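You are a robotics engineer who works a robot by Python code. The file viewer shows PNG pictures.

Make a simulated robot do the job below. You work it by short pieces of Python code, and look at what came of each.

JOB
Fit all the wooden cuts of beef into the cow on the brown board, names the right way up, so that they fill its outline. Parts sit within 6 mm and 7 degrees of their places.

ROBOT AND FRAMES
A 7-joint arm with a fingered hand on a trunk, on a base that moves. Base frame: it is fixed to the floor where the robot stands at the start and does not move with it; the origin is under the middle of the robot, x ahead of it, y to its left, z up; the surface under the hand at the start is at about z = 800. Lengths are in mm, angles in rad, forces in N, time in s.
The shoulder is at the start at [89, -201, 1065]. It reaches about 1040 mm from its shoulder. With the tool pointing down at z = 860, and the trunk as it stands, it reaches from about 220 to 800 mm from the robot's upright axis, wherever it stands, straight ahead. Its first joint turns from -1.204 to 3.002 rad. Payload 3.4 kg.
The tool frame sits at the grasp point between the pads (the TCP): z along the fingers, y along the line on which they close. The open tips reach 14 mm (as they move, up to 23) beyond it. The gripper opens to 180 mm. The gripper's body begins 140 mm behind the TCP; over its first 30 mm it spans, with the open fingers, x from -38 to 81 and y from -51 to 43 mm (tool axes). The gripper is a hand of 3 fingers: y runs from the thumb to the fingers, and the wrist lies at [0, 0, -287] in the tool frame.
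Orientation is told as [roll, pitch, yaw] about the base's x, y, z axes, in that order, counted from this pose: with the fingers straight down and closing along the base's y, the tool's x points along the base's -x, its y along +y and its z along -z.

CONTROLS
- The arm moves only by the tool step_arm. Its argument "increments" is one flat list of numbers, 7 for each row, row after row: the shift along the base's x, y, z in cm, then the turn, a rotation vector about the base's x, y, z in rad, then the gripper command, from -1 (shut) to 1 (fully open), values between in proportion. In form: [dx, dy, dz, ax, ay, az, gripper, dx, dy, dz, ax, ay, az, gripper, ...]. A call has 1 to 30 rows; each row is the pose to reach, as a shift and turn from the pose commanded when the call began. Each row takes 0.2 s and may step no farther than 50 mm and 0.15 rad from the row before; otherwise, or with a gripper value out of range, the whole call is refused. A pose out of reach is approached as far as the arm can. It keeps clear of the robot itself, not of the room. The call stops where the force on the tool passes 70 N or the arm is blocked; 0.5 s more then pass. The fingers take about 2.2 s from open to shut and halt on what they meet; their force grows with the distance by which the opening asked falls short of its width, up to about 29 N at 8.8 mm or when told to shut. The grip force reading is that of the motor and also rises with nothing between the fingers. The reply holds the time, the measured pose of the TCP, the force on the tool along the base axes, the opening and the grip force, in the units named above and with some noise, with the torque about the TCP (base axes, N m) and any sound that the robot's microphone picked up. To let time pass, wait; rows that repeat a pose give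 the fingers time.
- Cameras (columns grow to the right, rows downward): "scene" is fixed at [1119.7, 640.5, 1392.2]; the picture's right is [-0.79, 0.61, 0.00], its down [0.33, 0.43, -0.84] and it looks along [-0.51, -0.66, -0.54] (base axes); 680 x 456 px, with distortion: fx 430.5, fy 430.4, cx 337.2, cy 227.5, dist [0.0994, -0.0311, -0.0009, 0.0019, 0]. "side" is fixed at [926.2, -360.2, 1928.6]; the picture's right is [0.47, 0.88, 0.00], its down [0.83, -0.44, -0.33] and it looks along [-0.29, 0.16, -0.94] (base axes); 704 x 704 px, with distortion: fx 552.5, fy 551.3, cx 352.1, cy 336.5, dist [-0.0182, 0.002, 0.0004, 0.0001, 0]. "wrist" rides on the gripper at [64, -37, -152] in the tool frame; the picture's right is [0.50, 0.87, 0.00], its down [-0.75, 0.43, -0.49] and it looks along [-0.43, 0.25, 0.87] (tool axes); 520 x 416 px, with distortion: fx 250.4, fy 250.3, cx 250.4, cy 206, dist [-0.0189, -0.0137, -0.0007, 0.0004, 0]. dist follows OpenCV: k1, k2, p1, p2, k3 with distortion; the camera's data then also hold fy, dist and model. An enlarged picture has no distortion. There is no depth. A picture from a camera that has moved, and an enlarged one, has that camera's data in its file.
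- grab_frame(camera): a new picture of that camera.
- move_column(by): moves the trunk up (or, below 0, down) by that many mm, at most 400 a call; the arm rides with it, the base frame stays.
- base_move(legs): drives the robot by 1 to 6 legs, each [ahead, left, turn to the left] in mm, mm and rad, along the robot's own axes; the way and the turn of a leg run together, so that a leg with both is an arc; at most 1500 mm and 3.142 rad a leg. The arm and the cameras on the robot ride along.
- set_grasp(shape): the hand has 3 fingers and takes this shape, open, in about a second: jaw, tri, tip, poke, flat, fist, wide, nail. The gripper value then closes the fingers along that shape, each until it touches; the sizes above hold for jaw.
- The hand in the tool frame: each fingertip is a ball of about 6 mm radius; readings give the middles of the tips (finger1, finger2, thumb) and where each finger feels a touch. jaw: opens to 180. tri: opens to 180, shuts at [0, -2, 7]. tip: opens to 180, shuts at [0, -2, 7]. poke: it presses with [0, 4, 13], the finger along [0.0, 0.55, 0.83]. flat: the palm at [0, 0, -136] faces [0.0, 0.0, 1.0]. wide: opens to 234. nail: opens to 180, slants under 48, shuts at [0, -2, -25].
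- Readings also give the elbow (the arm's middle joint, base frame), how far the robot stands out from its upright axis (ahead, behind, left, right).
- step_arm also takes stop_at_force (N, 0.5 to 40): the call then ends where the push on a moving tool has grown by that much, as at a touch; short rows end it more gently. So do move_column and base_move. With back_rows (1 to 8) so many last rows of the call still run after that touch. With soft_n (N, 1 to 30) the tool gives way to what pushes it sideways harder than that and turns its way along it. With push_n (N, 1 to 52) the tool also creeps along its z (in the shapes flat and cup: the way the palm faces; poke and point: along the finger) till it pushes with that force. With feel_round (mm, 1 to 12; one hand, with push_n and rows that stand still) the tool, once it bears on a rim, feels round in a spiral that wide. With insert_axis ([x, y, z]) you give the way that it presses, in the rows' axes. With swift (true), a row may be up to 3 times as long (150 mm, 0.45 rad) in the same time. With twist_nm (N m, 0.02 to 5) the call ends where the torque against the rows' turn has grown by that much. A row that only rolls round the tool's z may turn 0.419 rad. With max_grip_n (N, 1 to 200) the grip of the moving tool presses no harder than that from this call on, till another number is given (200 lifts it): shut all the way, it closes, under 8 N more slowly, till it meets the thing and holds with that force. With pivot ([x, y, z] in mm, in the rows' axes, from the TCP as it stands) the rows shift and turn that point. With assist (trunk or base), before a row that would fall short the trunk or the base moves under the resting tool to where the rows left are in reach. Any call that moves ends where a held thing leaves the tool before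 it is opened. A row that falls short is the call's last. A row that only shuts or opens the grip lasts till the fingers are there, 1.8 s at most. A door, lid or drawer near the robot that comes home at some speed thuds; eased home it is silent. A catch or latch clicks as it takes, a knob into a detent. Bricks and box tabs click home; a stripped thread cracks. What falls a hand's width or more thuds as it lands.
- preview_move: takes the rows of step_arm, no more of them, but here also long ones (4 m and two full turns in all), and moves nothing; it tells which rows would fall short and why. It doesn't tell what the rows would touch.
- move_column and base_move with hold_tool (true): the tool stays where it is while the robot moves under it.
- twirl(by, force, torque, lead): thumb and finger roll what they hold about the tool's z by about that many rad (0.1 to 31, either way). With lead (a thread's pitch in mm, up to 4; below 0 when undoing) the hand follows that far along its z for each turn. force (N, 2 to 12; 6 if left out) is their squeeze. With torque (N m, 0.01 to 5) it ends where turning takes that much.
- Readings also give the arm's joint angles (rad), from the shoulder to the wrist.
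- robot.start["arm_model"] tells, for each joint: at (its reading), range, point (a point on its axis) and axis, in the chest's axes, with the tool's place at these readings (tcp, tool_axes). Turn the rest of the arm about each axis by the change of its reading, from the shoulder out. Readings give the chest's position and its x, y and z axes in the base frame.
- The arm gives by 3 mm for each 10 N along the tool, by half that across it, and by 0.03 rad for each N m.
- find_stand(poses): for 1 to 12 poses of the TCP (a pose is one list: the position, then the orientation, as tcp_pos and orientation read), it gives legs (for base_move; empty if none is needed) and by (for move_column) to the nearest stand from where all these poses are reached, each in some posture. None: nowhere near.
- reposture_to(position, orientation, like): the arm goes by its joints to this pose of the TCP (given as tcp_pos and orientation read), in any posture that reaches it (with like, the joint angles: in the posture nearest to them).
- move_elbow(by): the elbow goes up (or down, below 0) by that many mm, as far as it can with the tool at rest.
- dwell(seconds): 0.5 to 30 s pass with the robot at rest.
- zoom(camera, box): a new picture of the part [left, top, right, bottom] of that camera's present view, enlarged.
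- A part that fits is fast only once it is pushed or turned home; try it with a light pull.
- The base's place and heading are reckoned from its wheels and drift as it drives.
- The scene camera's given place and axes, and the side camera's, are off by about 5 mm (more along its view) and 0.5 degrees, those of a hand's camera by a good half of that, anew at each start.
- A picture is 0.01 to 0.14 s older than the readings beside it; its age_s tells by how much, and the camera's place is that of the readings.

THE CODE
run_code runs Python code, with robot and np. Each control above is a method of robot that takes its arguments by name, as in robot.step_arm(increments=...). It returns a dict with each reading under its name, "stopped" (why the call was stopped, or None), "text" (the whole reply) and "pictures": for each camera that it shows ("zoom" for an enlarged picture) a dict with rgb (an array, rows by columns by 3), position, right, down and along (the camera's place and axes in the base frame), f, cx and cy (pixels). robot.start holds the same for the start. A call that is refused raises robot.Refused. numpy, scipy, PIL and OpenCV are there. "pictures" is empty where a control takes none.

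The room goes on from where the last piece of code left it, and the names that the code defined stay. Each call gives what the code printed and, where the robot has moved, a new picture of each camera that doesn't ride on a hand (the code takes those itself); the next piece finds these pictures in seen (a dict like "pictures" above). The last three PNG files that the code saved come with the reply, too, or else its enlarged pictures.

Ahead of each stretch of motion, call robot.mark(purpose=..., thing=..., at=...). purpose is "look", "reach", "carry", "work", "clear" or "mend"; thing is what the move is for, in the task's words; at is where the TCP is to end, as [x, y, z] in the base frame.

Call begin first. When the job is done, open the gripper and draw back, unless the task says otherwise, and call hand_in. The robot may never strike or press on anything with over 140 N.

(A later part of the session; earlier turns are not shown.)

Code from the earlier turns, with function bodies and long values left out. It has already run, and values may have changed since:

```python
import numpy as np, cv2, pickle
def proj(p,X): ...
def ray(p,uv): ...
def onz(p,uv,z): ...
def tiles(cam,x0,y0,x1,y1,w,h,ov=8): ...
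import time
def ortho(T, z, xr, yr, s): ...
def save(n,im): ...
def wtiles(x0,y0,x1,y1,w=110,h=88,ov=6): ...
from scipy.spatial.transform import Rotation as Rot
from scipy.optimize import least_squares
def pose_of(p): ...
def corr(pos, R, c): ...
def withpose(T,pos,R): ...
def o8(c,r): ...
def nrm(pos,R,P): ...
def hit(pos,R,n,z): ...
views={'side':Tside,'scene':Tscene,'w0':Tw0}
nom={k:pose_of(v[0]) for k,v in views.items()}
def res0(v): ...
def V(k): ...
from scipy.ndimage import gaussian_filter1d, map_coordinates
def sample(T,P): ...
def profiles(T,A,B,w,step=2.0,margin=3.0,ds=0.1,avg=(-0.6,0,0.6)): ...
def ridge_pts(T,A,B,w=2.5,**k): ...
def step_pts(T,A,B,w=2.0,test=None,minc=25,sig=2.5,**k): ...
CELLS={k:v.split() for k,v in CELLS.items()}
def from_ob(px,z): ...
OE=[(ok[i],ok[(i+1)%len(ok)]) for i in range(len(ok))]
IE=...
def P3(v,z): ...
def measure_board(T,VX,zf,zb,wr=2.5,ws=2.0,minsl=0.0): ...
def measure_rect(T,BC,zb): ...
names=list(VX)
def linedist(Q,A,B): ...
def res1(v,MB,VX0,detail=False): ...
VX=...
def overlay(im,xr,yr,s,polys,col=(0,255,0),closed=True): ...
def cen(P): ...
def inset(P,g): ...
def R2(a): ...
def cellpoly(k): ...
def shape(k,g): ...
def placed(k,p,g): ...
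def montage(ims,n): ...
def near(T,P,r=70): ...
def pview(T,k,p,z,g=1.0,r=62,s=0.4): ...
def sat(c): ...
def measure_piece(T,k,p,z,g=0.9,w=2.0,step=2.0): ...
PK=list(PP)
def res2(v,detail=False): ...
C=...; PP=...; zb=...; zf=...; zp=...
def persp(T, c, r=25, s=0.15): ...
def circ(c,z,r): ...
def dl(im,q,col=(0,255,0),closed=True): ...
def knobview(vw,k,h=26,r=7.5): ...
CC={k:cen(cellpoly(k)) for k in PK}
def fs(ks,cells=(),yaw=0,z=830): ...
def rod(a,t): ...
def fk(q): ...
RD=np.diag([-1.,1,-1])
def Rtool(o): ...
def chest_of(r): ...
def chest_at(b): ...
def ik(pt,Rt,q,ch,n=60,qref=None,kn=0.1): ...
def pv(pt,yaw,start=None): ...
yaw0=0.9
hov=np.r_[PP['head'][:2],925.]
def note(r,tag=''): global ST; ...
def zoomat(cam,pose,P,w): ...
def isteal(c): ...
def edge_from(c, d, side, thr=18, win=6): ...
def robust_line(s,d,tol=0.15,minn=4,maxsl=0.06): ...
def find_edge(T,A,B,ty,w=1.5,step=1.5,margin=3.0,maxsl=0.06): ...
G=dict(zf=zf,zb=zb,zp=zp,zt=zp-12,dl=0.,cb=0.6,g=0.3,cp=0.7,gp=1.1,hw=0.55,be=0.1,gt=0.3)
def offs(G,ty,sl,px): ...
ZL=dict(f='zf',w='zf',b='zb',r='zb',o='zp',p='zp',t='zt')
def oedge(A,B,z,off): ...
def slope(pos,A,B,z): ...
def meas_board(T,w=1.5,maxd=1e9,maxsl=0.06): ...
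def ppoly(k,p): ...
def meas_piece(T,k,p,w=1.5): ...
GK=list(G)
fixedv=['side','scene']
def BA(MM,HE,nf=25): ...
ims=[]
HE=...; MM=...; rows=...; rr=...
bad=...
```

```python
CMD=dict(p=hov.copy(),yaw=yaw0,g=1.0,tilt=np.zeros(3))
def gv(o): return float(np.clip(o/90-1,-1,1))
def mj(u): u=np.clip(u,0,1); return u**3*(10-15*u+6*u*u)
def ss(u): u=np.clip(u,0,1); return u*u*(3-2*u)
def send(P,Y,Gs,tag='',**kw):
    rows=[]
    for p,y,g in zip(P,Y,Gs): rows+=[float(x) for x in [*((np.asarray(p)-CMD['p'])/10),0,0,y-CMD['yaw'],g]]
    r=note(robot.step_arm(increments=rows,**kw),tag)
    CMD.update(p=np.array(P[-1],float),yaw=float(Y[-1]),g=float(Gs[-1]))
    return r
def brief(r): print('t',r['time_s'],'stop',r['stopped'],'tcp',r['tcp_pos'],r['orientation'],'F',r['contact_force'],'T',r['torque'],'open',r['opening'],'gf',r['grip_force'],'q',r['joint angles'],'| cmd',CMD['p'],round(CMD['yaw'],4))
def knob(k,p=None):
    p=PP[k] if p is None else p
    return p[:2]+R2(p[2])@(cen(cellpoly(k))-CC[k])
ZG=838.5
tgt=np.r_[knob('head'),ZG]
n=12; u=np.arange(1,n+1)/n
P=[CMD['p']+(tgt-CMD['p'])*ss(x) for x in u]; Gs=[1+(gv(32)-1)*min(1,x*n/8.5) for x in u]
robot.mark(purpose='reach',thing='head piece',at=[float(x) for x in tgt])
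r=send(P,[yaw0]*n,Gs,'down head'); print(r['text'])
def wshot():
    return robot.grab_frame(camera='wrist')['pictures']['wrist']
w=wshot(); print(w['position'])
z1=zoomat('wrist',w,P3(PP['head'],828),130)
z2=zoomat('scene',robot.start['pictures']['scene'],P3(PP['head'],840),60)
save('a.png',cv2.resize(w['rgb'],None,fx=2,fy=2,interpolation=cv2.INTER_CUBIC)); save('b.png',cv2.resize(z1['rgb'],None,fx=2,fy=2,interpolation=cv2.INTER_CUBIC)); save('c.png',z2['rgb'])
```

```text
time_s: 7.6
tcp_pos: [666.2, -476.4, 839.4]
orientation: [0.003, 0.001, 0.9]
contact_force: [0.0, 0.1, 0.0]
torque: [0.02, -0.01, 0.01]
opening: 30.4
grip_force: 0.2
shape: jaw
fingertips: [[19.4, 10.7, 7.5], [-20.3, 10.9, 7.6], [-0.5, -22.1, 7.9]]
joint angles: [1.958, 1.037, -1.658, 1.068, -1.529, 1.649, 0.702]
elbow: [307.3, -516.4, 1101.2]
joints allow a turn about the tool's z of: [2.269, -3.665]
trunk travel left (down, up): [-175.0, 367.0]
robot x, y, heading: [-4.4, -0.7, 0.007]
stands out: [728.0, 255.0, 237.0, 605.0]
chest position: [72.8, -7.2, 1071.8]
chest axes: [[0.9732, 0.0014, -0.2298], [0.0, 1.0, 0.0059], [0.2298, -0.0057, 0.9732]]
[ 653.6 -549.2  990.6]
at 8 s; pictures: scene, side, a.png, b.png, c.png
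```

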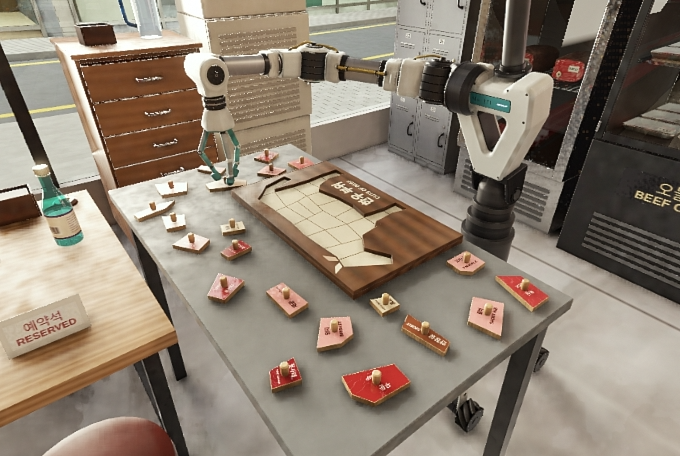

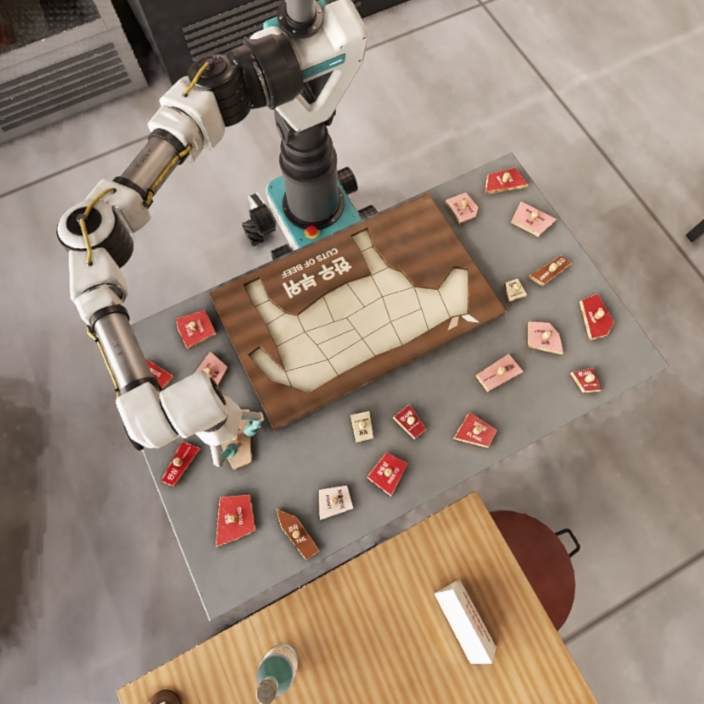

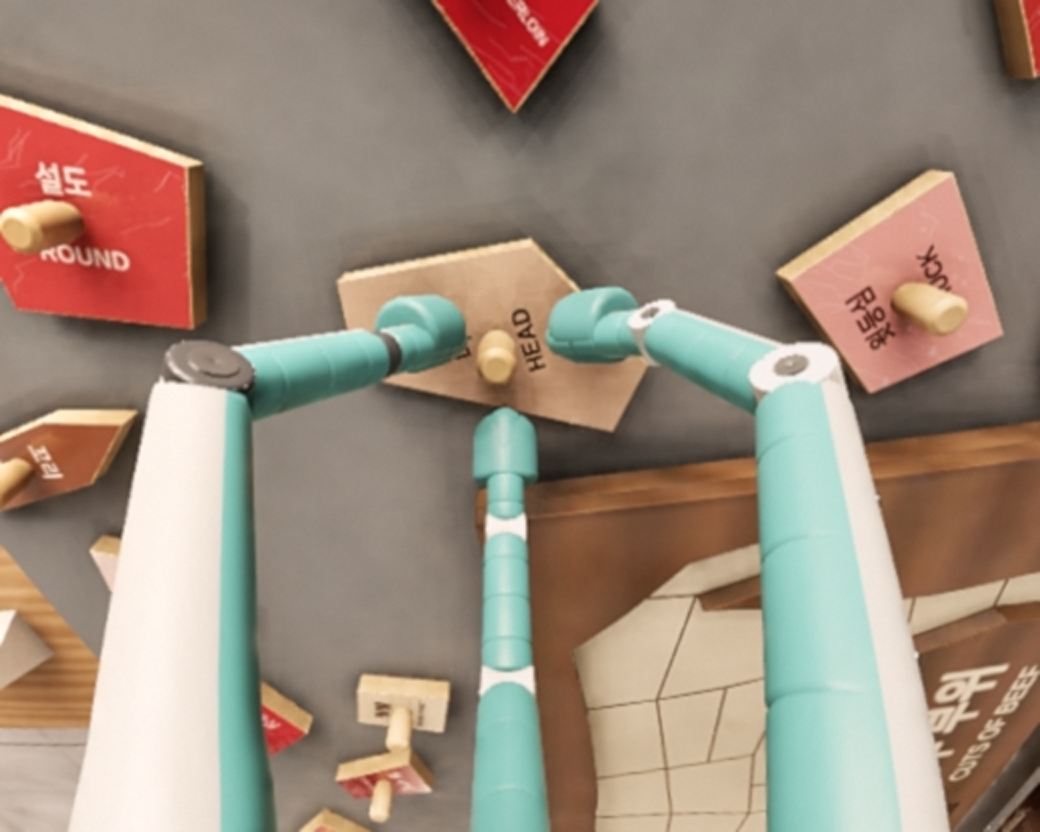

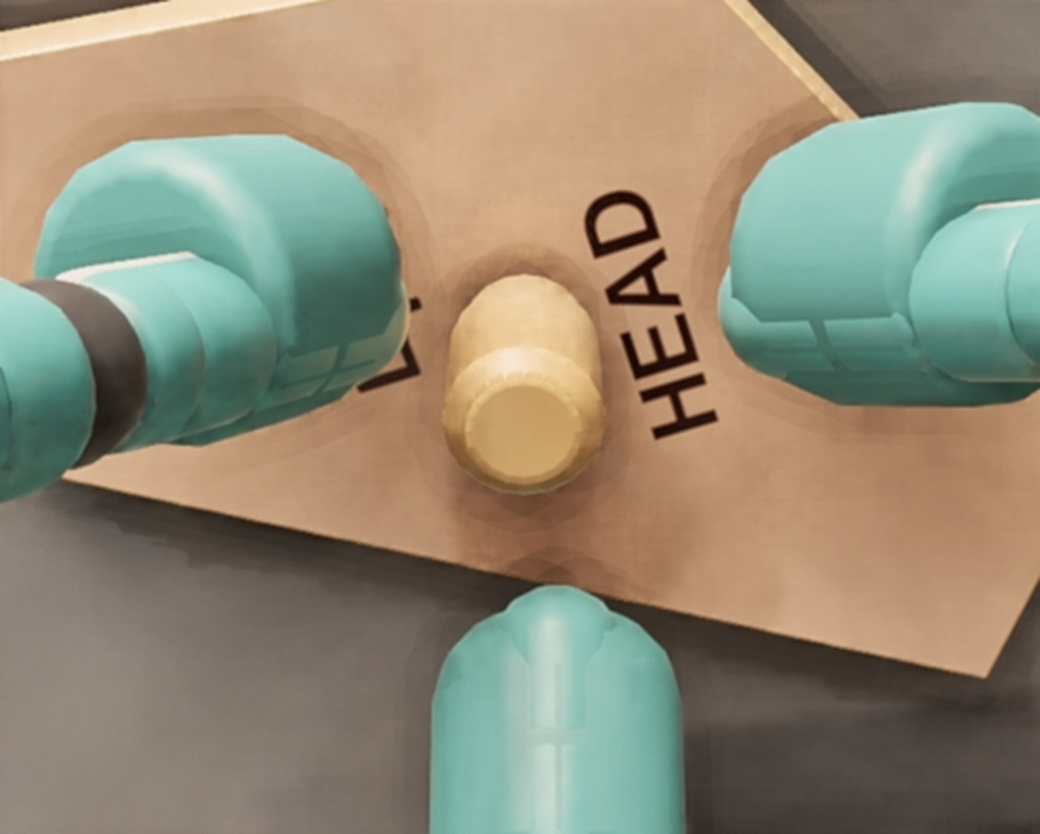

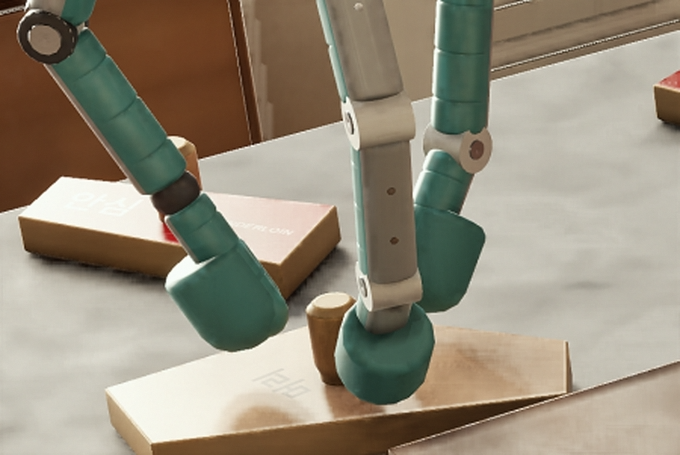

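```python
Tw2=wtiles(0,0,520,416)
views['w2']=Tw2; nom['w2']=pose_of(Tw2[0]); C['w2']=C['w1'].copy()
for it in range(2):
    MM['w2']=meas_board(V('w2'),w=2.0)+[m for k in PK for m in meas_piece(V('w2'),k,PP[k],w=2.0)]
    HE,rows,rr=BA(MM,HE)
# camera in the tool frame
cr=np.array([0.5,0.866,0]); ca=np.array([-0.425,0.2455,0.8712]); cd=np.cross(ca,cr)
RTC=Rot.from_matrix(np.stack([cr,cd,ca],1)).as_matrix(); PTC=np.array([64.,-37,-152])
def tool_from_cam(pos,R): Rt=R@RTC.T; return pos-Rt@PTC,Rt
for v in ['w0','w1','w2']:
    p,Rt=tool_from_cam(*nom[v]); print(v,p,Rot.from_matrix(Rt@RD).as_euler('xyz'))
p,Rt=tool_from_cam(*nom['w2']); tips=p+np.array(ST['fingertips'])@Rt.T
z3=zoomat('side',robot.start['pictures']['side'],P3(PP['head'],835),60)
def balls(z,vw,tips,sc=2):
    t=withpose([z],*corr(*nom[vw],C[vw]))[0]; im=cv2.resize(z['rgb'],None,fx=sc,fy=sc,interpolation=cv2.INTER_CUBIC)
    for c in tips:
        a=c-t['position']; a/=np.linalg.norm(a); u=np.cross(a,[0,0,1.]); u/=np.linalg.norm(u); v=np.cross(a,u); th=np.linspace(0,6.28,40)[:,None]
        dl(im,(proj(t,c+6*(np.cos(th)*u+np.sin(th)*v))+0.5)*sc-0.5,(255,0,0))
    for zz,r_ in ((G['zp'],6),(G['zp']+22.5,4.5),(G['zp']+19.5,7)): dl(im,(proj(t,circ(knob('head'),zz,r_))+0.5)*sc-0.5,(0,0,255))
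    return im
save('a.png',balls(z1,'w2',tips)); save('b.png',balls(z2,'scene',tips)); save('c.png',balls(z3,'side',tips,1.5))
```

```text
side [ 0.486 -1.565  7.498 -0.002  0.002 -0.004] {'b': (9, -0.01, 0.06), 'f': (31, -0.02, 0.05), 'o': (49, 0.02, 0.05), 'p': (69, -0.02, 0.08), 'r': (2, -0.02, 0.04), 't': (26, -0.02, 0.34), 'w': (17, 0.01, 0.07)}
scene [ 1.187 -5.122  5.682  0.007  0.001  0.003] {'b': (11, 0.14, 0.14), 'f': (30, 0.07, 0.08), 'o': (28, -0.01, 0.06), 'p': (27, 0.06, 0.07), 'r': (1, 0.08, 0.08), 't': (33, 0.01, 0.16), 'w': (13, 0.05, 0.13)}
w0 [-0.17   2.796  1.606 -0.004 -0.001  0.002] {'b': (12, -0.07, 0.08), 'f': (31, -0.01, 0.04), 'o': (23, 0.04, 0.07), 'p': (10, -0.1, 0.13), 'r': (2, -0.04, 0.07), 't': (23, 0.28, 0.57), 'w': (13, -0.12, 0.12)}
w1 [ 0.13   2.479  1.413 -0.003 -0.001  0.001] {'b': (9, -0.02, 0.04), 'f': (28, 0.03, 0.05), 'o': (25, -0.01, 0.04), 'p': (29, -0.02, 0.07), 'r': (2, 0.0, 0.05), 't': (20, -0.13, 0.37), 'w': (16, -0.03, 0.16)}
w2 [ 0.164  2.898  0.141 -0.003 -0.001  0.002] {'b': (4, 0.02, 0.02), 'f': (9, 0.01, 0.03), 'o': (10, -0.01, 0.05), 'p': (16, -0.01, 0.02), 't': (10, 0.43, 0.94), 'w': (2, 0.04, 0.05)}
he [ 0.041  2.699  1.044 -0.003 -0.001  0.001] {'zf': 821.71, 'zb': 831.3, 'zp': 816.72, 'zt': 803.57, 'dl': -0.31, 'cb': -0.0, 'g': 0.61, 'cp': 0.41, 'gp': 1.06, 'hw': 0.89, 'be': 0.42, 'gt': 1.04}
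side [ 0.457 -1.603  7.324 -0.002  0.002 -0.004] {'b': (9, -0.02, 0.07), 'f': (31, -0.02, 0.05), 'o': (49, 0.01, 0.05), 'p': (69, -0.01, 0.09), 'r': (2, 0.0, 0.04), 't': (26, 0.02, 0.31), 'w': (17, 0.03, 0.07)}
scene [ 1.271 -5.009  5.371  0.007  0.001  0.003] {'b': (11, 0.2, 0.2), 'f': (30, 0.07, 0.08), 'o': (28, -0.01, 0.06), 'p': (27, 0.06, 0.07), 'r': (1, 0.03, 0.04), 't': (33, -0.05, 0.18), 'w': (13, 0.07, 0.14)}
w0 [-0.088  2.716  1.564 -0.004 -0.001  0.002] {'b': (12, -0.06, 0.08), 'f': (31, -0.0, 0.04), 'o': (23, 0.03, 0.07), 'p': (10, -0.1, 0.13), 'r': (2, -0.12, 0.12), 't': (23, 0.16, 0.56), 'w': (13, -0.1, 0.1)}
w1 [ 0.153  2.461  1.44  -0.003 -0.001  0.001] {'b': (9, -0.01, 0.05), 'f': (28, 0.03, 0.05), 'o': (25, -0.02, 0.03), 'p': (29, -0.02, 0.07), 'r': (2, 0.03, 0.07), 't': (20, -0.19, 0.42), 'w': (16, -0.0, 0.15)}
w2 [ 0.203  2.764  0.207 -0.004 -0.001  0.002] {'b': (7, -0.0, 0.04), 'f': (22, -0.0, 0.03), 'o': (14, -0.0, 0.05), 'p': (19, 0.0, 0.04), 't': (8, 0.93, 0.93), 'w': (5, -0.1, 0.12)}
he [ 0.089  2.623  1.061 -0.003 -0.001  0.002] {'zf': 821.6, 'zb': 831.3, 'zp': 816.61, 'zt': 803.25, 'dl': -0.31, 'cb': 0.09, 'g': 0.61, 'cp': 0.4, 'gp': 1.07, 'hw': 0.89, 'be': 0.38, 'gt': 1.12}
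w0 [ 330.697 -406.405 1101.422] [ 0.001  0.    -0.   ]
w1 [ 666.147 -478.14   924.669] [ 0.007 -0.002  0.898]
w2 [ 664.465 -475.814  838.727] [ 0.001 -0.001  0.899]
at 8 s; pictures: a.png, b.png, c.png
```

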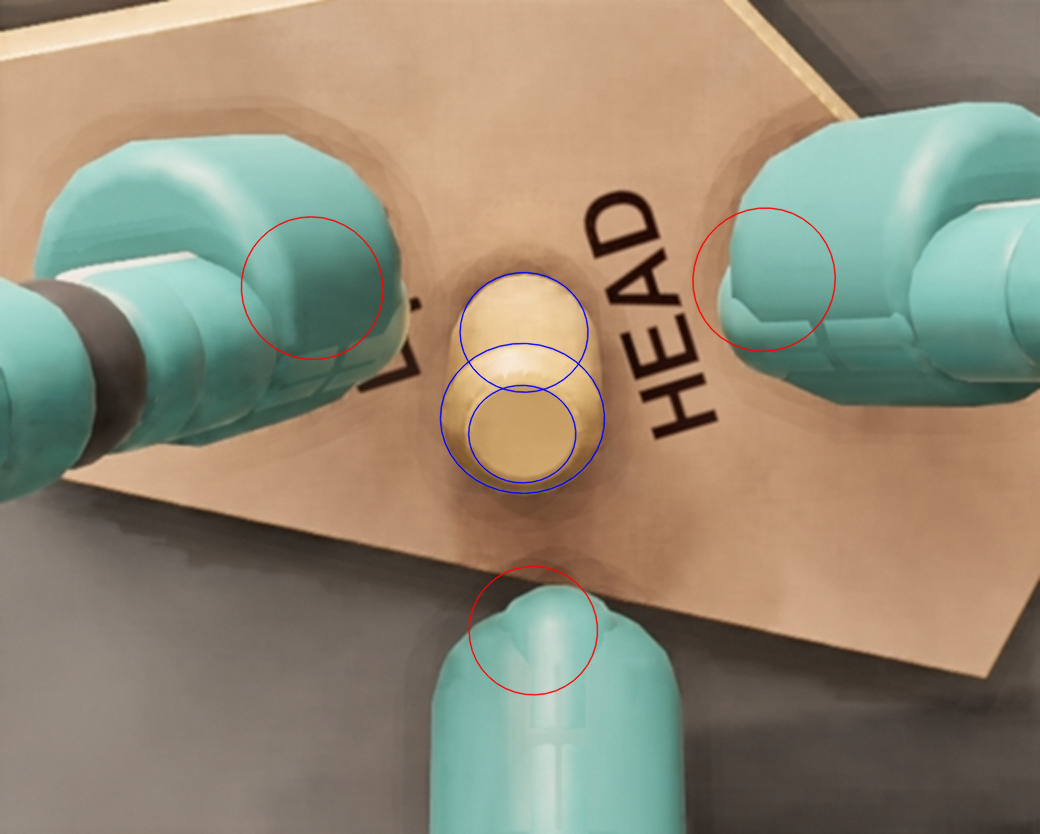

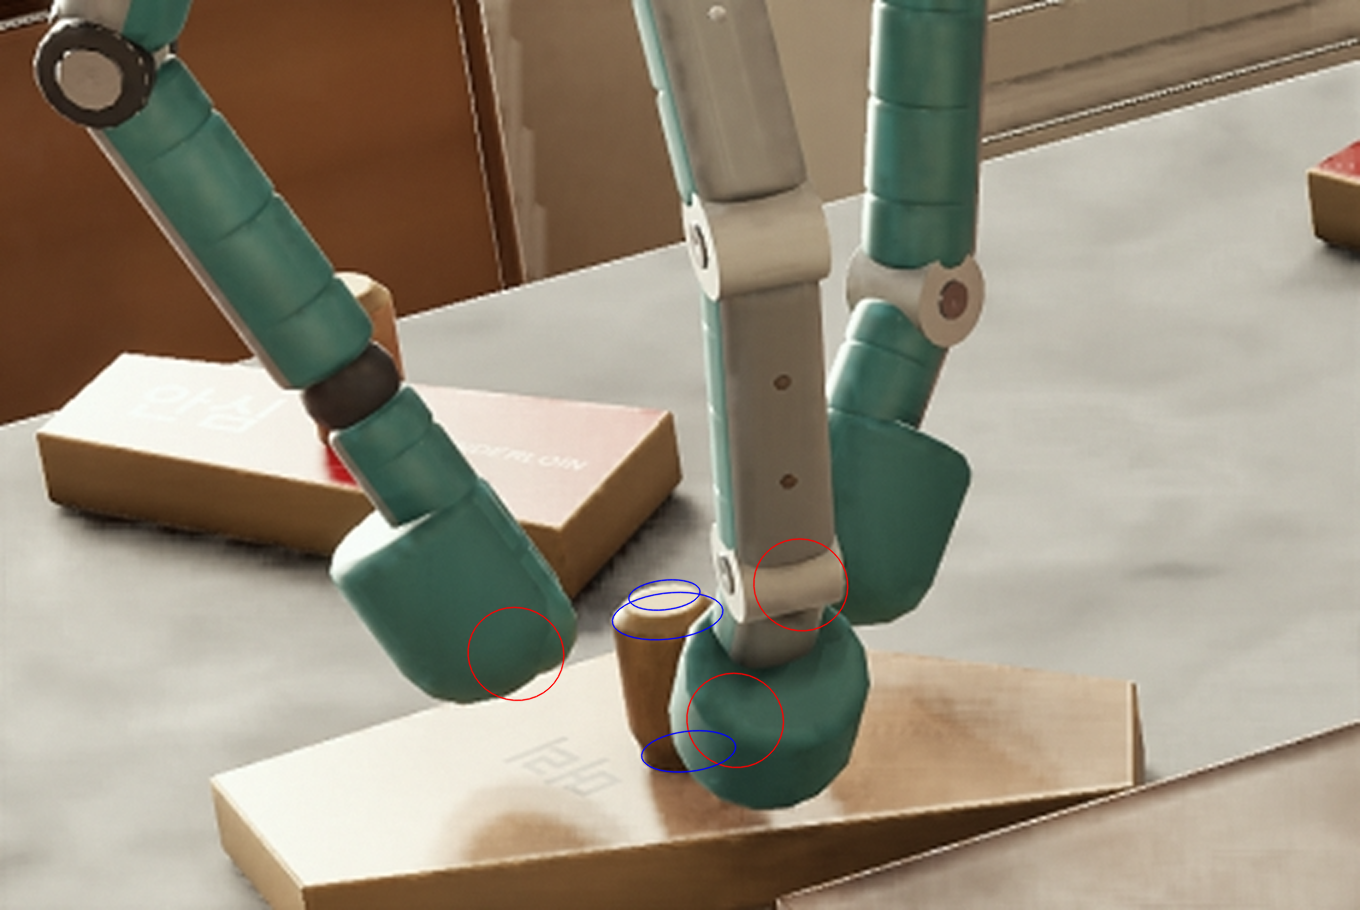

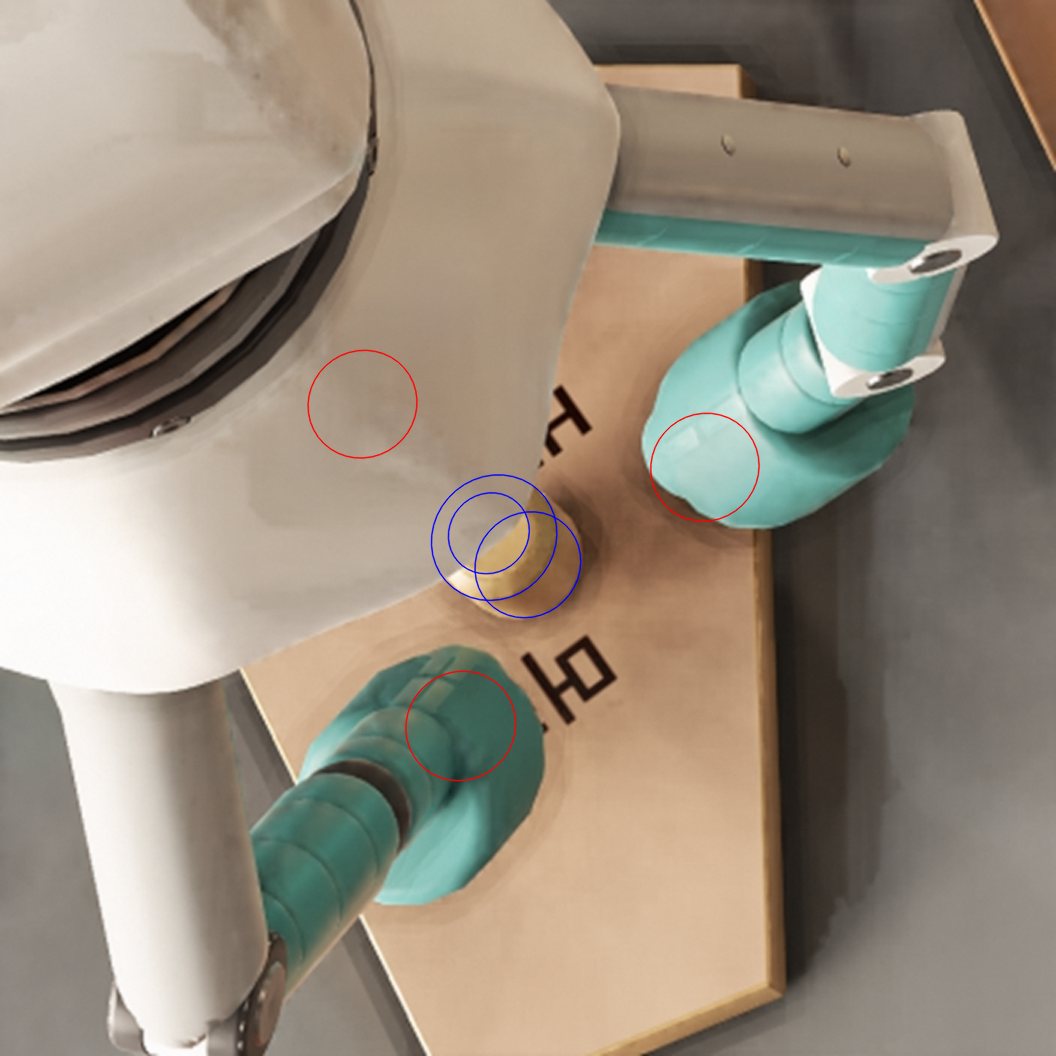

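```python
A_=[];b_=[]
for z,vw,sc,sh,wt in ((z1,'w2',2,(24,21),3),(z2,'scene',2,(12,-20),1),(z3,'side',1.5,(-8,-18),0.5)):
    t=withpose([z],*corr(*nom[vw],C[vw]))[0]; c=tips.mean(0)
    J=np.array([(proj(t,c+e)-proj(t,c))*sc for e in np.eye(3)]).T; A_.append(J*wt); b_.append(np.array(sh)*wt)
Dm=np.linalg.lstsq(np.vstack(A_),np.concatenate(b_),rcond=None)[0]; print(Dm,np.vstack(A_)@Dm-np.concatenate(b_))
pc,Rc=corr(*nom['w2'],C['w2']); p,Rt=tool_from_cam(*nom['w2'])
cTCP=Rc.T@(p+Dm-pc); cRT=Rot.from_rotvec(HE[3:]).as_matrix().T@RTC.T
print(cTCP)
def tool_map(pc,Rc): return pc+Rc@cTCP,Rc@cRT
for v in ['w0','w1','w2']:
    pm,Rm=tool_map(*corr(*nom[v],C[v])); print(v,pm,Rot.from_matrix(Rm@RD).as_euler('xyz'),pm-tool_from_cam(*nom[v])[0])
pm,Rm=tool_map(pc,Rc)
d=np.r_[knob('head')-(pm+Rm@np.array([-0.4,-0.2,0]))[:2],G['zp']+21-pm[2]]; print('shift',d)
tgt=CMD['p']+d
robot.mark(purpose='reach',thing='head piece',at=[float(x) for x in tgt])
P=[CMD['p']+d*x for x in (0.5,1,1,1)]
r=send(P,[yaw0]*4,[gv(30),gv(24),gv(16),-1.0],'close head',max_grip_n=15); print(r['text'])
w=wshot(); print(w['position'],tool_from_cam(*pose_of(w))[0],CMD['p'])
z1=zoomat('wrist',w,P3(PP['head'],828),200)
z2=zoomat('scene',robot.start['pictures']['scene'],P3(PP['head'],830),60)
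save('b.png',cv2.resize(z1['rgb'],None,fx=2,fy=2,interpolation=cv2.INTER_CUBIC)); save('c.png',z2['rgb'])
```

```text
[-1.956  1.018  2.855] [-0.852 -0.475  2.307 -1.286  2.122 -2.865]
[  2.07  -11.567 166.333]
w0 [ 330.947 -404.14  1103.072] [ 0.001 -0.    -0.   ] [0.251 2.265 1.65 ]
w1 [ 664.332 -476.954  926.239] [ 0.006 -0.002  0.898] [-1.815  1.187  1.57 ]
w2 [ 662.509 -474.797  841.581] [ 0.002 -0.002  0.898] [-1.956  1.018  2.855]
shift [ 2.945 -2.163 -3.969]
time_s: 9.6
tcp_pos: [669.1, -479.6, 834.3]
orientation: [0.003, -0.001, 0.9]
contact_force: [-0.3, 0.0, -0.7]
mean force: [-0.23, 0.24, 0.0]
torque: [0.0, 0.05, 0.0]
opening: 16.2
grip_force: 14.9
shape: jaw
fingertips: [[7.4, 4.8, 5.9], [-8.9, 4.2, 5.7], [0.8, -11.8, 6.2]]
touch: [[5.0, 2.9, 5.6], [-6.5, 3.2, 6.3], [-0.6, -7.9, 6.3]]
joint angles: [1.951, 1.03, -1.658, 1.051, -1.529, 1.644, 0.691]
elbow: [314.4, -513.8, 1101.2]
joints allow a turn about the tool's z of: [2.269, -3.665]
trunk travel left (down, up): [-175.0, 367.0]
robot x, y, heading: [-4.4, -0.7, 0.007]
stands out: [728.0, 255.0, 237.0, 605.0]
chest position: [72.8, -7.3, 1071.7]
chest axes: [[0.9732, 0.0014, -0.2299], [0.0, 1.0, 0.0059], [0.2299, -0.0058, 0.9732]]
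[ 655.8 -551.2  987.3] [ 666.673 -477.505  835.577] [ 668.848 -478.926  834.531]
at 10 s; pictures: scene, side, b.png, c.png
```

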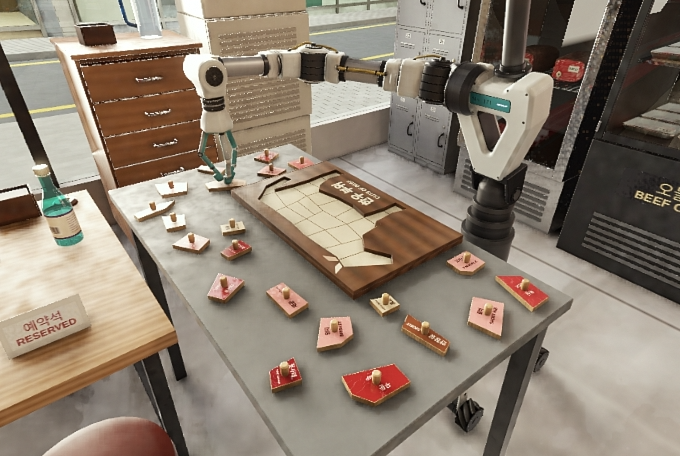

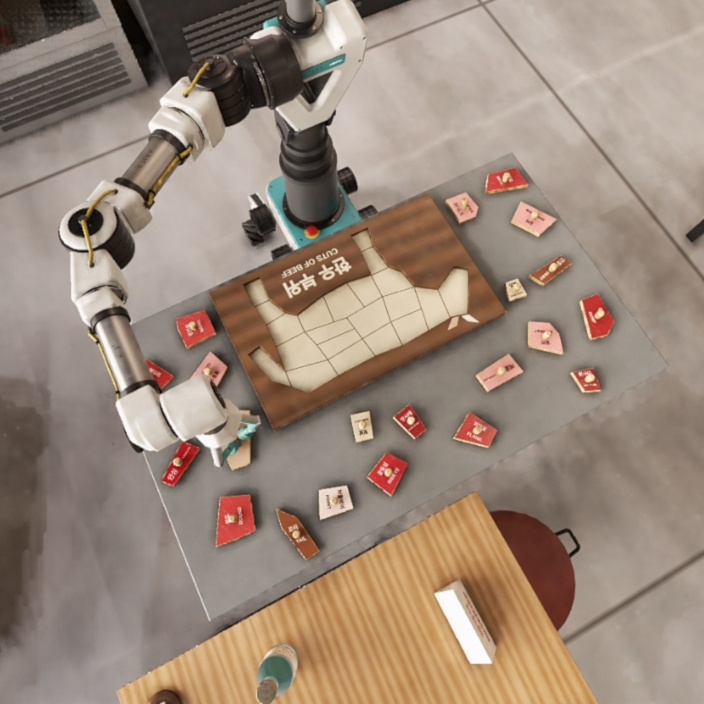

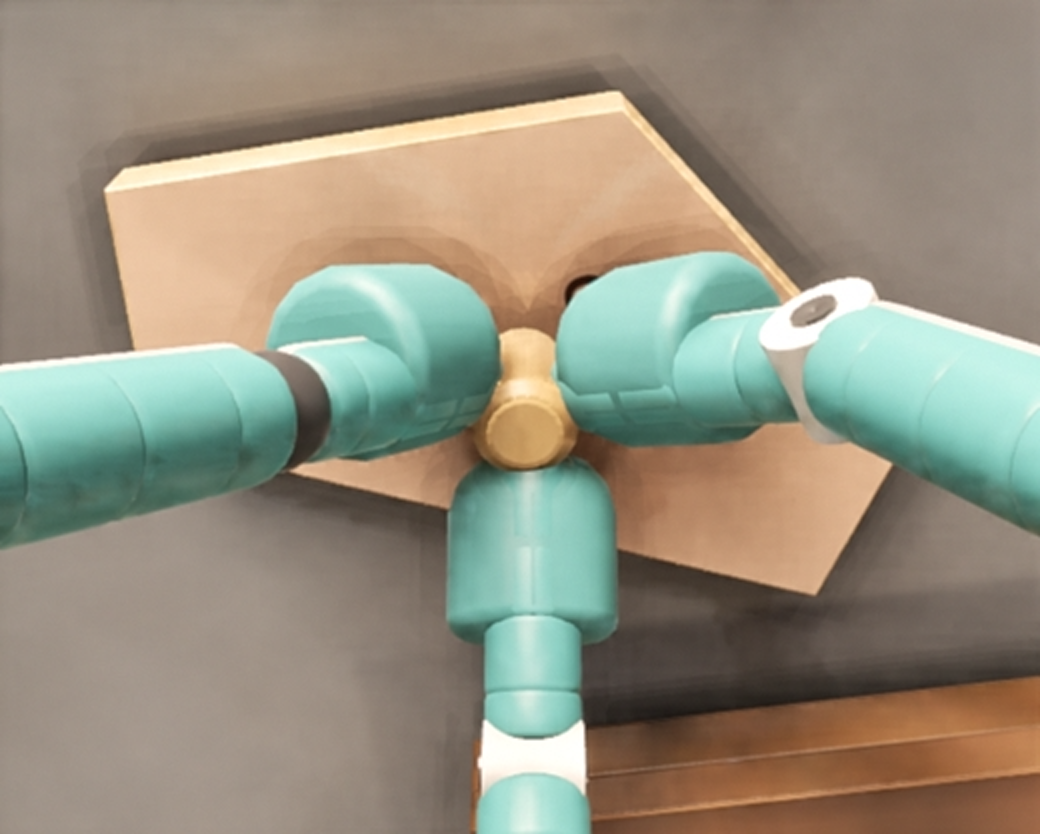

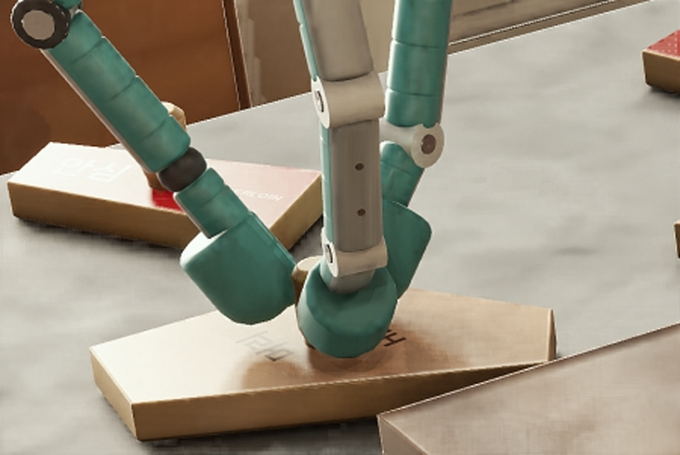

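```python
def sample(T,P):
    P=np.asarray(P,float); sh=P.shape[:-1]; Q=P.reshape(-1,3)
    out=np.full((len(Q),3),np.nan,np.float32)
    if P.ndim==3 and sh[1]<200:   # a profile comes from one tile
        best=np.zeros(sh[0]); out=out.reshape(sh+(3,))
        for p in T:
            H,W=p['rgb'].shape[:2]; e=proj(p,P[:,[0,-1]])
            w=np.minimum(np.minimum(e[...,0],W-1-e[...,0]),np.minimum(e[...,1],H-1-e[...,1])).min(1)
            w=np.where(w>1,p['f']+0.01*w,0); m=w>best
            if not m.any(): continue
            u=proj(p,P[m]); out[m]=np.stack([map_coordinates(p['rgb'][...,c],[u[...,1],u[...,0]],order=1,output=np.float32) for c in range(3)],-1); best[m]=w[m]
        return out
    best=np.zeros(len(Q))
    for p in T:
        H,W=p['rgb'].shape[:2]; uv=proj(p,Q)
        w=np.minimum(np.minimum(uv[:,0],W-1-uv[:,0]),np.minimum(uv[:,1],H-1-uv[:,1])); w=np.where(w>1,p['f']+0.01*w,0); m=w>best
        if not m.any(): continue
        u=uv[m]; out[m]=np.stack([map_coordinates(p['rgb'][...,c],[u[:,1],u[:,0]],order=1,output=np.float32) for c in range(3)],-1); best[m]=w[m]
    return out.reshape(sh+(3,))
def profiles(T,A,B,w,step=2.0,margin=3.0,ds=0.1,avg=(-0.6,0,0.6)):
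    A=np.asarray(A,float);B=np.asarray(B,float);L=np.linalg.norm(B-A);t=(B-A)/L
    n=np.array([-t[1],t[0],0.]); n/=np.linalg.norm(n)
    s=np.arange(margin,L-margin+1e-6,step); d=np.arange(-w,w+1e-6,ds)
    P=A+s[:,None,None]*t+d[None,:,None]*n
    I=np.mean([sample(T,P+a*t) for a in avg],0)
    return A+s[:,None]*t,n,d,I
def near(T,P,r=70):
    out=[]; P=np.array(P,float); cs=P+np.array([[r,r,0],[-r,r,0],[r,-r,0],[-r,-r,0]])
    if ((cs-T[0]['position'])@T[0]['along']).min()<20: return list(T)
    for p in T:
        H,W=p['rgb'].shape[:2]; uv=proj(p,cs)
        if uv[:,0].max()>0 and uv[:,0].min()<W and uv[:,1].max()>0 and uv[:,1].min()<H: out.append(p)
    def inside(p):
        H,W=p['rgb'].shape[:2]; u=proj(p,P); return 0<u[0]<W and 0<u[1]<H
    return sorted(out,key=lambda p:(-inside(p),-p['f']))
def zb_(cam,b): return robot.zoom(camera=cam,box=[int(x) for x in b])['pictures']['zoom']
def wset(fine=True,wide=True):
    T=[]
    if fine: T+=[zb_('wrist',[x,y,x+100,y+80]) for x in (112,204,296) for y in (80,152,224)]
    if wide: T+=[zb_('wrist',[x,y,x+185,y+148]) for x in (0,168,335) for y in (0,134,268)]
    return T
SP={c:robot.start['pictures'][c] for c in ('side','scene')}
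def fset(cam,P,r=65):
    p=withpose([SP[cam]],*corr(*nom[cam],C[cam]))[0]; W,H=(704,704) if cam=='side' else (680,456); w,h=(118,118) if cam=='side' else (114,76)
    uv=proj(p,np.array(P)+r*np.array([[1,1,0],[1,-1,0],[-1,1,0],[-1,-1,0]])); lo,hi=uv.min(0),uv.max(0); T=[]
    nx=max(1,int(np.ceil((hi[0]-lo[0]-8)/(w-8)))); ny=max(1,int(np.ceil((hi[1]-lo[1]-8)/(h-8)))); c=(lo+hi)/2
    for i in range(nx):
        for j in range(ny):
            x=np.clip(c[0]+(i-(nx-1)/2)*(w-8)-w/2,0,W-w); y=np.clip(c[1]+(j-(ny-1)/2)*(h-8)-h/2,0,H-h); T.append(zb_(cam,[int(x),int(y),int(x)+w,int(y)+h]))
    return withpose(T,*corr(*nom[cam],C[cam]))
for k in PK:   # each piece's own frame sits at its knob
    PP[k]=np.r_[knob(k),PP[k][2]]; CC[k]=cen(cellpoly(k))
ONTABLE=set(PK); PLACED={}
LIGHT=('head','forefoot','hindfoot','point')
def frame6(x): return np.array(x[:3]),Rot.from_rotvec([x[4],x[5],0]).as_matrix()@rod([0,0,1],x[3])
def piece_edges(T,k,x,w=1.2,sil='o',maxsl=0.06):
    o,Ro=frame6(x); pos,R=pose_of(T[0]); pl,Rl=Ro.T@(pos-o),Ro.T@R; Tl=withpose(T,pl,Rl); S=cellpoly(k)-CC[k]; M=[]
    for i in range(len(S)):
        A,B=S[i],S[(i+1)%len(S)]; sl=slope(pl,A,B,0)
        for ty in ([sil,'p'] if sl<-0.02 and sil else ['p']):
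            m=find_edge(Tl,*oedge(A,B,0,offs(G,ty,sl,0.15)),ty,w=w,step=1.2,margin=2.5,maxsl=maxsl)
            if m is None: continue
            light=sat0[k]
            if ty=='p' and m['px']>(0.42 if not light else 0.22): continue
            m.update(A=A,B=B,i=i,k=k,off=offs(G,ty,m['sl'],m['px']),sg=np.hypot(0.04,0.25*m['px'])*np.sqrt(1+8/m['cnt'])*(1.6 if light and ty=='p' else 1)); M.append(m)
    return M
sat0={k:k in LIGHT+('brisket','striploin','chuck','shortrib','knuckle') for k in PK}
def edge_res(M,pos,R,x):
    o,Ro=frame6(x); pl,Rl=Ro.T@(pos-o),Ro.T@R
    return np.array([linedist(hit(pl,Rl,m['n'],m.get('z',0)),m['A'],m['B'])-m['off'] for m in M]).reshape(-1,2)
def rob(r,c=2.0): return np.sign(r)*c*np.sqrt(np.log1p((r/c)**2))
def board_edges(T,w=1.2,skip=(),maxd=330):
    used={frozenset((CELLS[k][i],CELLS[k][(i+1)%len(CELLS[k])])) for k in list(PLACED)+list(skip) for i in range(len(CELLS[k]))}
    M=[]
    for m in meas_board(T,w=w,maxd=maxd):
        if frozenset((m['a'],m['b'])) in used: continue
        m.update(A=VX[m['a']],B=VX[m['b']],z=G[ZL[m['ty']]],off=offs(G,m['ty'],m['sl'],m['px']),sg=np.hypot(0.06,0.25*m['px'])*np.sqrt(1+8/m['cnt'])*(2 if m['ty'] in 'rw' else 1)); M.append(m)
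    return M
def table6(k): return np.r_[PP[k][:2],G['zp'],PP[k][2],0,0]
def locate(T,pose0,ws=(2.5,1.2),skip=(),sig=(2,0.004),verbose=True):
    pose=pose0
    for w in ws:
        Tp=withpose(T,*pose); sets=[(board_edges(Tp,w,skip),np.zeros(6))]
        for k in PK:
            if k in skip: continue
            x=table6(k) if k in ONTABLE else PLACED.get(k)
            if x is None or np.linalg.norm(x[:2]-pose[0][:2])>330: continue
            sets.append((piece_edges(Tp,k,x,w,sil='o' if k in ONTABLE else None),x))
        sets=[s for s in sets if s[0]]
        def f(c):
            ps=corr(*pose0,c)
            return np.concatenate([rob((edge_res(M,*ps,x)/np.array([m['sg'] for m in M])[:,None]).ravel()) for M,x in sets]+[c/np.repeat(sig,3)])
        c0=np.r_[pose0[1].T@(pose[0]-pose0[0]),Rot.from_matrix(pose0[1].T@pose[1]).as_rotvec()]
        def fl(c):
            ps=corr(*pose0,c)
            return np.concatenate([rob(edge_res(M,*ps,x).ravel()/0.5) for M,x in sets]+[c/np.repeat(sig,3)])
        if w>1.5: c0=least_squares(fl,c0,x_scale=[1,1,1,.005,.005,.005]).x
        s=least_squares(f,c0,x_scale=[1,1,1,.005,.005,.005]); pose=corr(*pose0,s.x)
    r=np.concatenate([edge_res(M,*pose,x).ravel() for M,x in sets])
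    if verbose: print(' locate: edges',len(r)//2,'board',len(sets[0][0]),'med',round(np.median(abs(r)),3),'in',round((abs(r)<0.25).mean(),2),'corr',s.x)
    return pose,sets
def fit_piece(Vs,k,x0,sig,ws=(2.5,1.2,1.0),sil='o',verbose=True,xs=None):
    x=np.array(x0 if xs is None else xs,float); sig=np.array(sig,float)
    for w in ws:
        sets=[(piece_edges(T,k,x,w,sil,maxsl=0.12 if w>2 else 0.04),pose_of(T[0])) for T in Vs]; sets=[s for s in sets if s[0]]
        def f(x,loose=False): return np.concatenate([rob((edge_res(M,*ps,x)/np.array([0.5 if loose else m['sg'] for m in M])[:,None]).ravel()) for M,ps in sets]+[(x-x0)/sig])
        if w>1.5: x=least_squares(f,x,args=(True,),x_scale=[1,1,1,.02,.02,.02]).x
        s=least_squares(f,x,x_scale=[1,1,1,.02,.02,.02]); x=s.x
    sd=np.sqrt(np.diag(np.linalg.inv(s.jac.T@s.jac)))
    if verbose:
        print(' piece',k,x[:3],'deg',np.degrees(x[3:]),'sd',sd[:3],np.degrees(sd[3:]))
        for M,ps in sets: print('   ',' '.join('%s%d:%.2f/%.2f'%(m['ty'],m['i'],*r) for m,r in zip(M,edge_res(M,*ps,x))))
    return x,sd
CW=C['w2'].copy()
Tg=wset(); ng=pose_of(Tg[0])
camg,_=locate(Tg,corr(*ng,CW),skip=['head'])
print('tool moved (seen)',tool_map(*camg)[0]-pm,'reported',tool_from_cam(*ng)[0]-tool_from_cam(*nom['w2'])[0])
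xg,sd=fit_piece([withpose(Tg,*camg)],'head',table6('head'),[2,2,2,.05,.03,.03])
Sc=fset('scene',xg[:3]); Sd=fset('side',xg[:3])
xg2,sd=fit_piece([withpose(Tg,*camg),Sc,Sd],'head',table6('head'),[2,2,2,.05,.03,.03]); print(table6('head'))
```

```text
Traceback (most recent call last):
  File "code18", line 82, in add
    m=find_edge(T,*oedge(VX[a],VX[b],G[ZL[ty]],offs(G,ty,sl,0.2)),ty,maxsl=maxsl,**k)
  File "code18", line 37, in find_edge
    Tn=near(T,mid,L/2+5)
  File "code24", line 36, in near
    return sorted(out,key=lambda p:(-inside(p),-p['f']))
  File "code24", line 36, in <lambda>
    return sorted(out,key=lambda p:(-inside(p),-p['f']))
                                    ^^^^^^^^^^
TypeError: The numpy boolean negative, the `-` operator, is not supported, use the `~` operator or the logical_not function instead.
at 10 s; pictures: 185_zoom.png, 186_zoom.png, 187_zoom.png
```

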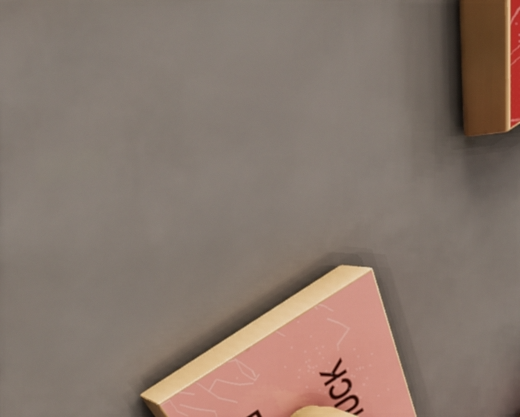

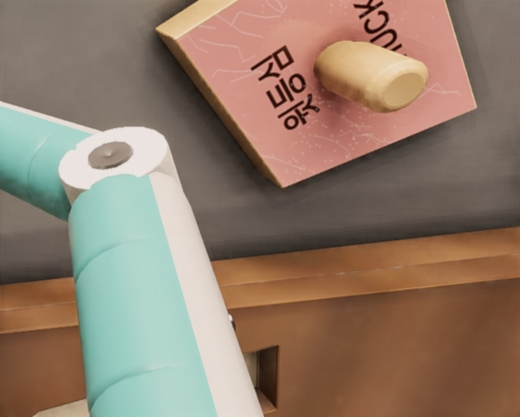

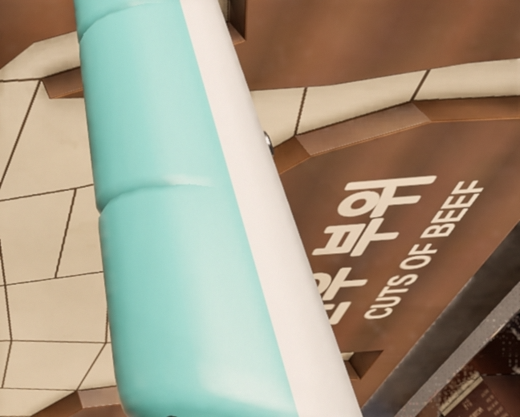

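```python
def near(T,P,r=70):
    out=[]; P=np.array(P,float); cs=P+np.array([[r,r,0],[-r,r,0],[r,-r,0],[-r,-r,0]])
    if ((cs-T[0]['position'])@T[0]['along']).min()<20: out=list(T)
    else:
        for p in T:
            H,W=p['rgb'].shape[:2]; uv=proj(p,cs)
            if uv[:,0].max()>0 and uv[:,0].min()<W and uv[:,1].max()>0 and uv[:,1].min()<H: out.append(p)
    def inside(p):
        H,W=p['rgb'].shape[:2]; u=proj(p,P); return int(0<u[0]<W and 0<u[1]<H)
    return sorted(out,key=lambda p:(-inside(p),-p['f']))
camg,_=locate(Tg,corr(*ng,CW),skip=['head'])
print('tool moved (seen)',tool_map(*camg)[0]-pm,'reported',tool_from_cam(*ng)[0]-tool_from_cam(*nom['w2'])[0])
xg,sd=fit_piece([withpose(Tg,*camg)],'head',table6('head'),[2,2,2,.05,.03,.03])
Sc=fset('scene',xg[:3]); Sd=fset('side',xg[:3])
xg2,sd=fit_piece([withpose(Tg,*camg),Sc,Sd],'head',table6('head'),[2,2,2,.05,.03,.03]); print(table6('head'))
def heldview(T,k,x,r=62,s=0.16,extra=None):
    o,Ro=frame6(x); pos,R=pose_of(T[0]); Tl=withpose(T,Ro.T@(pos-o),Ro.T@R); g=np.arange(r,-r,-s)
    P=np.stack(list(np.meshgrid(g,g,indexing='ij'))+[np.zeros((len(g),len(g)))],-1)
    im=np.ascontiguousarray(np.nan_to_num(sample(Tl,P)).astype(np.uint8)); S=inset(cellpoly(k),G['gp'])-CC[k]
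    for i in range(len(S)):
        for t in np.linspace(0,1,9): q=S[i]*(1-t)+S[(i+1)%len(S)]*t; cv2.circle(im,(int(round((r-q[1])/s*16)),int(round((r-q[0])/s*16))),20,(0,0,255),-1,cv2.LINE_AA,4)
    return im
save('a.png',np.hstack([heldview(withpose(Tg,*camg),'head',xg2),heldview(Sc,'head',xg2)]))
```

```text
locate: edges 36 board 14 med 0.055 in 0.97 corr [-0.932 -0.158  0.038  0.001  0.     0.001]
tool moved (seen) [ 3.048 -2.158 -3.361] reported [ 2.208 -1.691 -3.15 ]
 piece head [ 666.767 -477.456  817.267] deg [ 8.454  0.109 -0.958] sd [0.077 0.055 0.154] [0.126 0.292 0.198]
    o0:-0.03/0.01 p0:0.01/0.02 p1:-0.02/0.01 p2:-0.04/0.11 o3:-0.05/-0.08 p3:0.28/0.25 o4:-0.05/-0.03 p4:0.26/0.26
 piece head [ 666.826 -477.475  817.211] deg [ 8.606  0.21  -0.745] sd [0.059 0.049 0.097] [0.09  0.247 0.184]
    o0:-0.02/-0.01 p0:0.02/0.01 p1:0.01/-0.03 p2:0.03/0.15 o3:-0.08/-0.15 p3:0.25/0.18 o4:-0.01/-0.02 p4:0.31/0.28
    o1:-0.08/-0.05 o2:0.29/0.24 o3:-0.05/-0.20
[ 665.86  -476.771  816.613    0.177    0.       0.   ]
at 10 s; pictures: a.png
```

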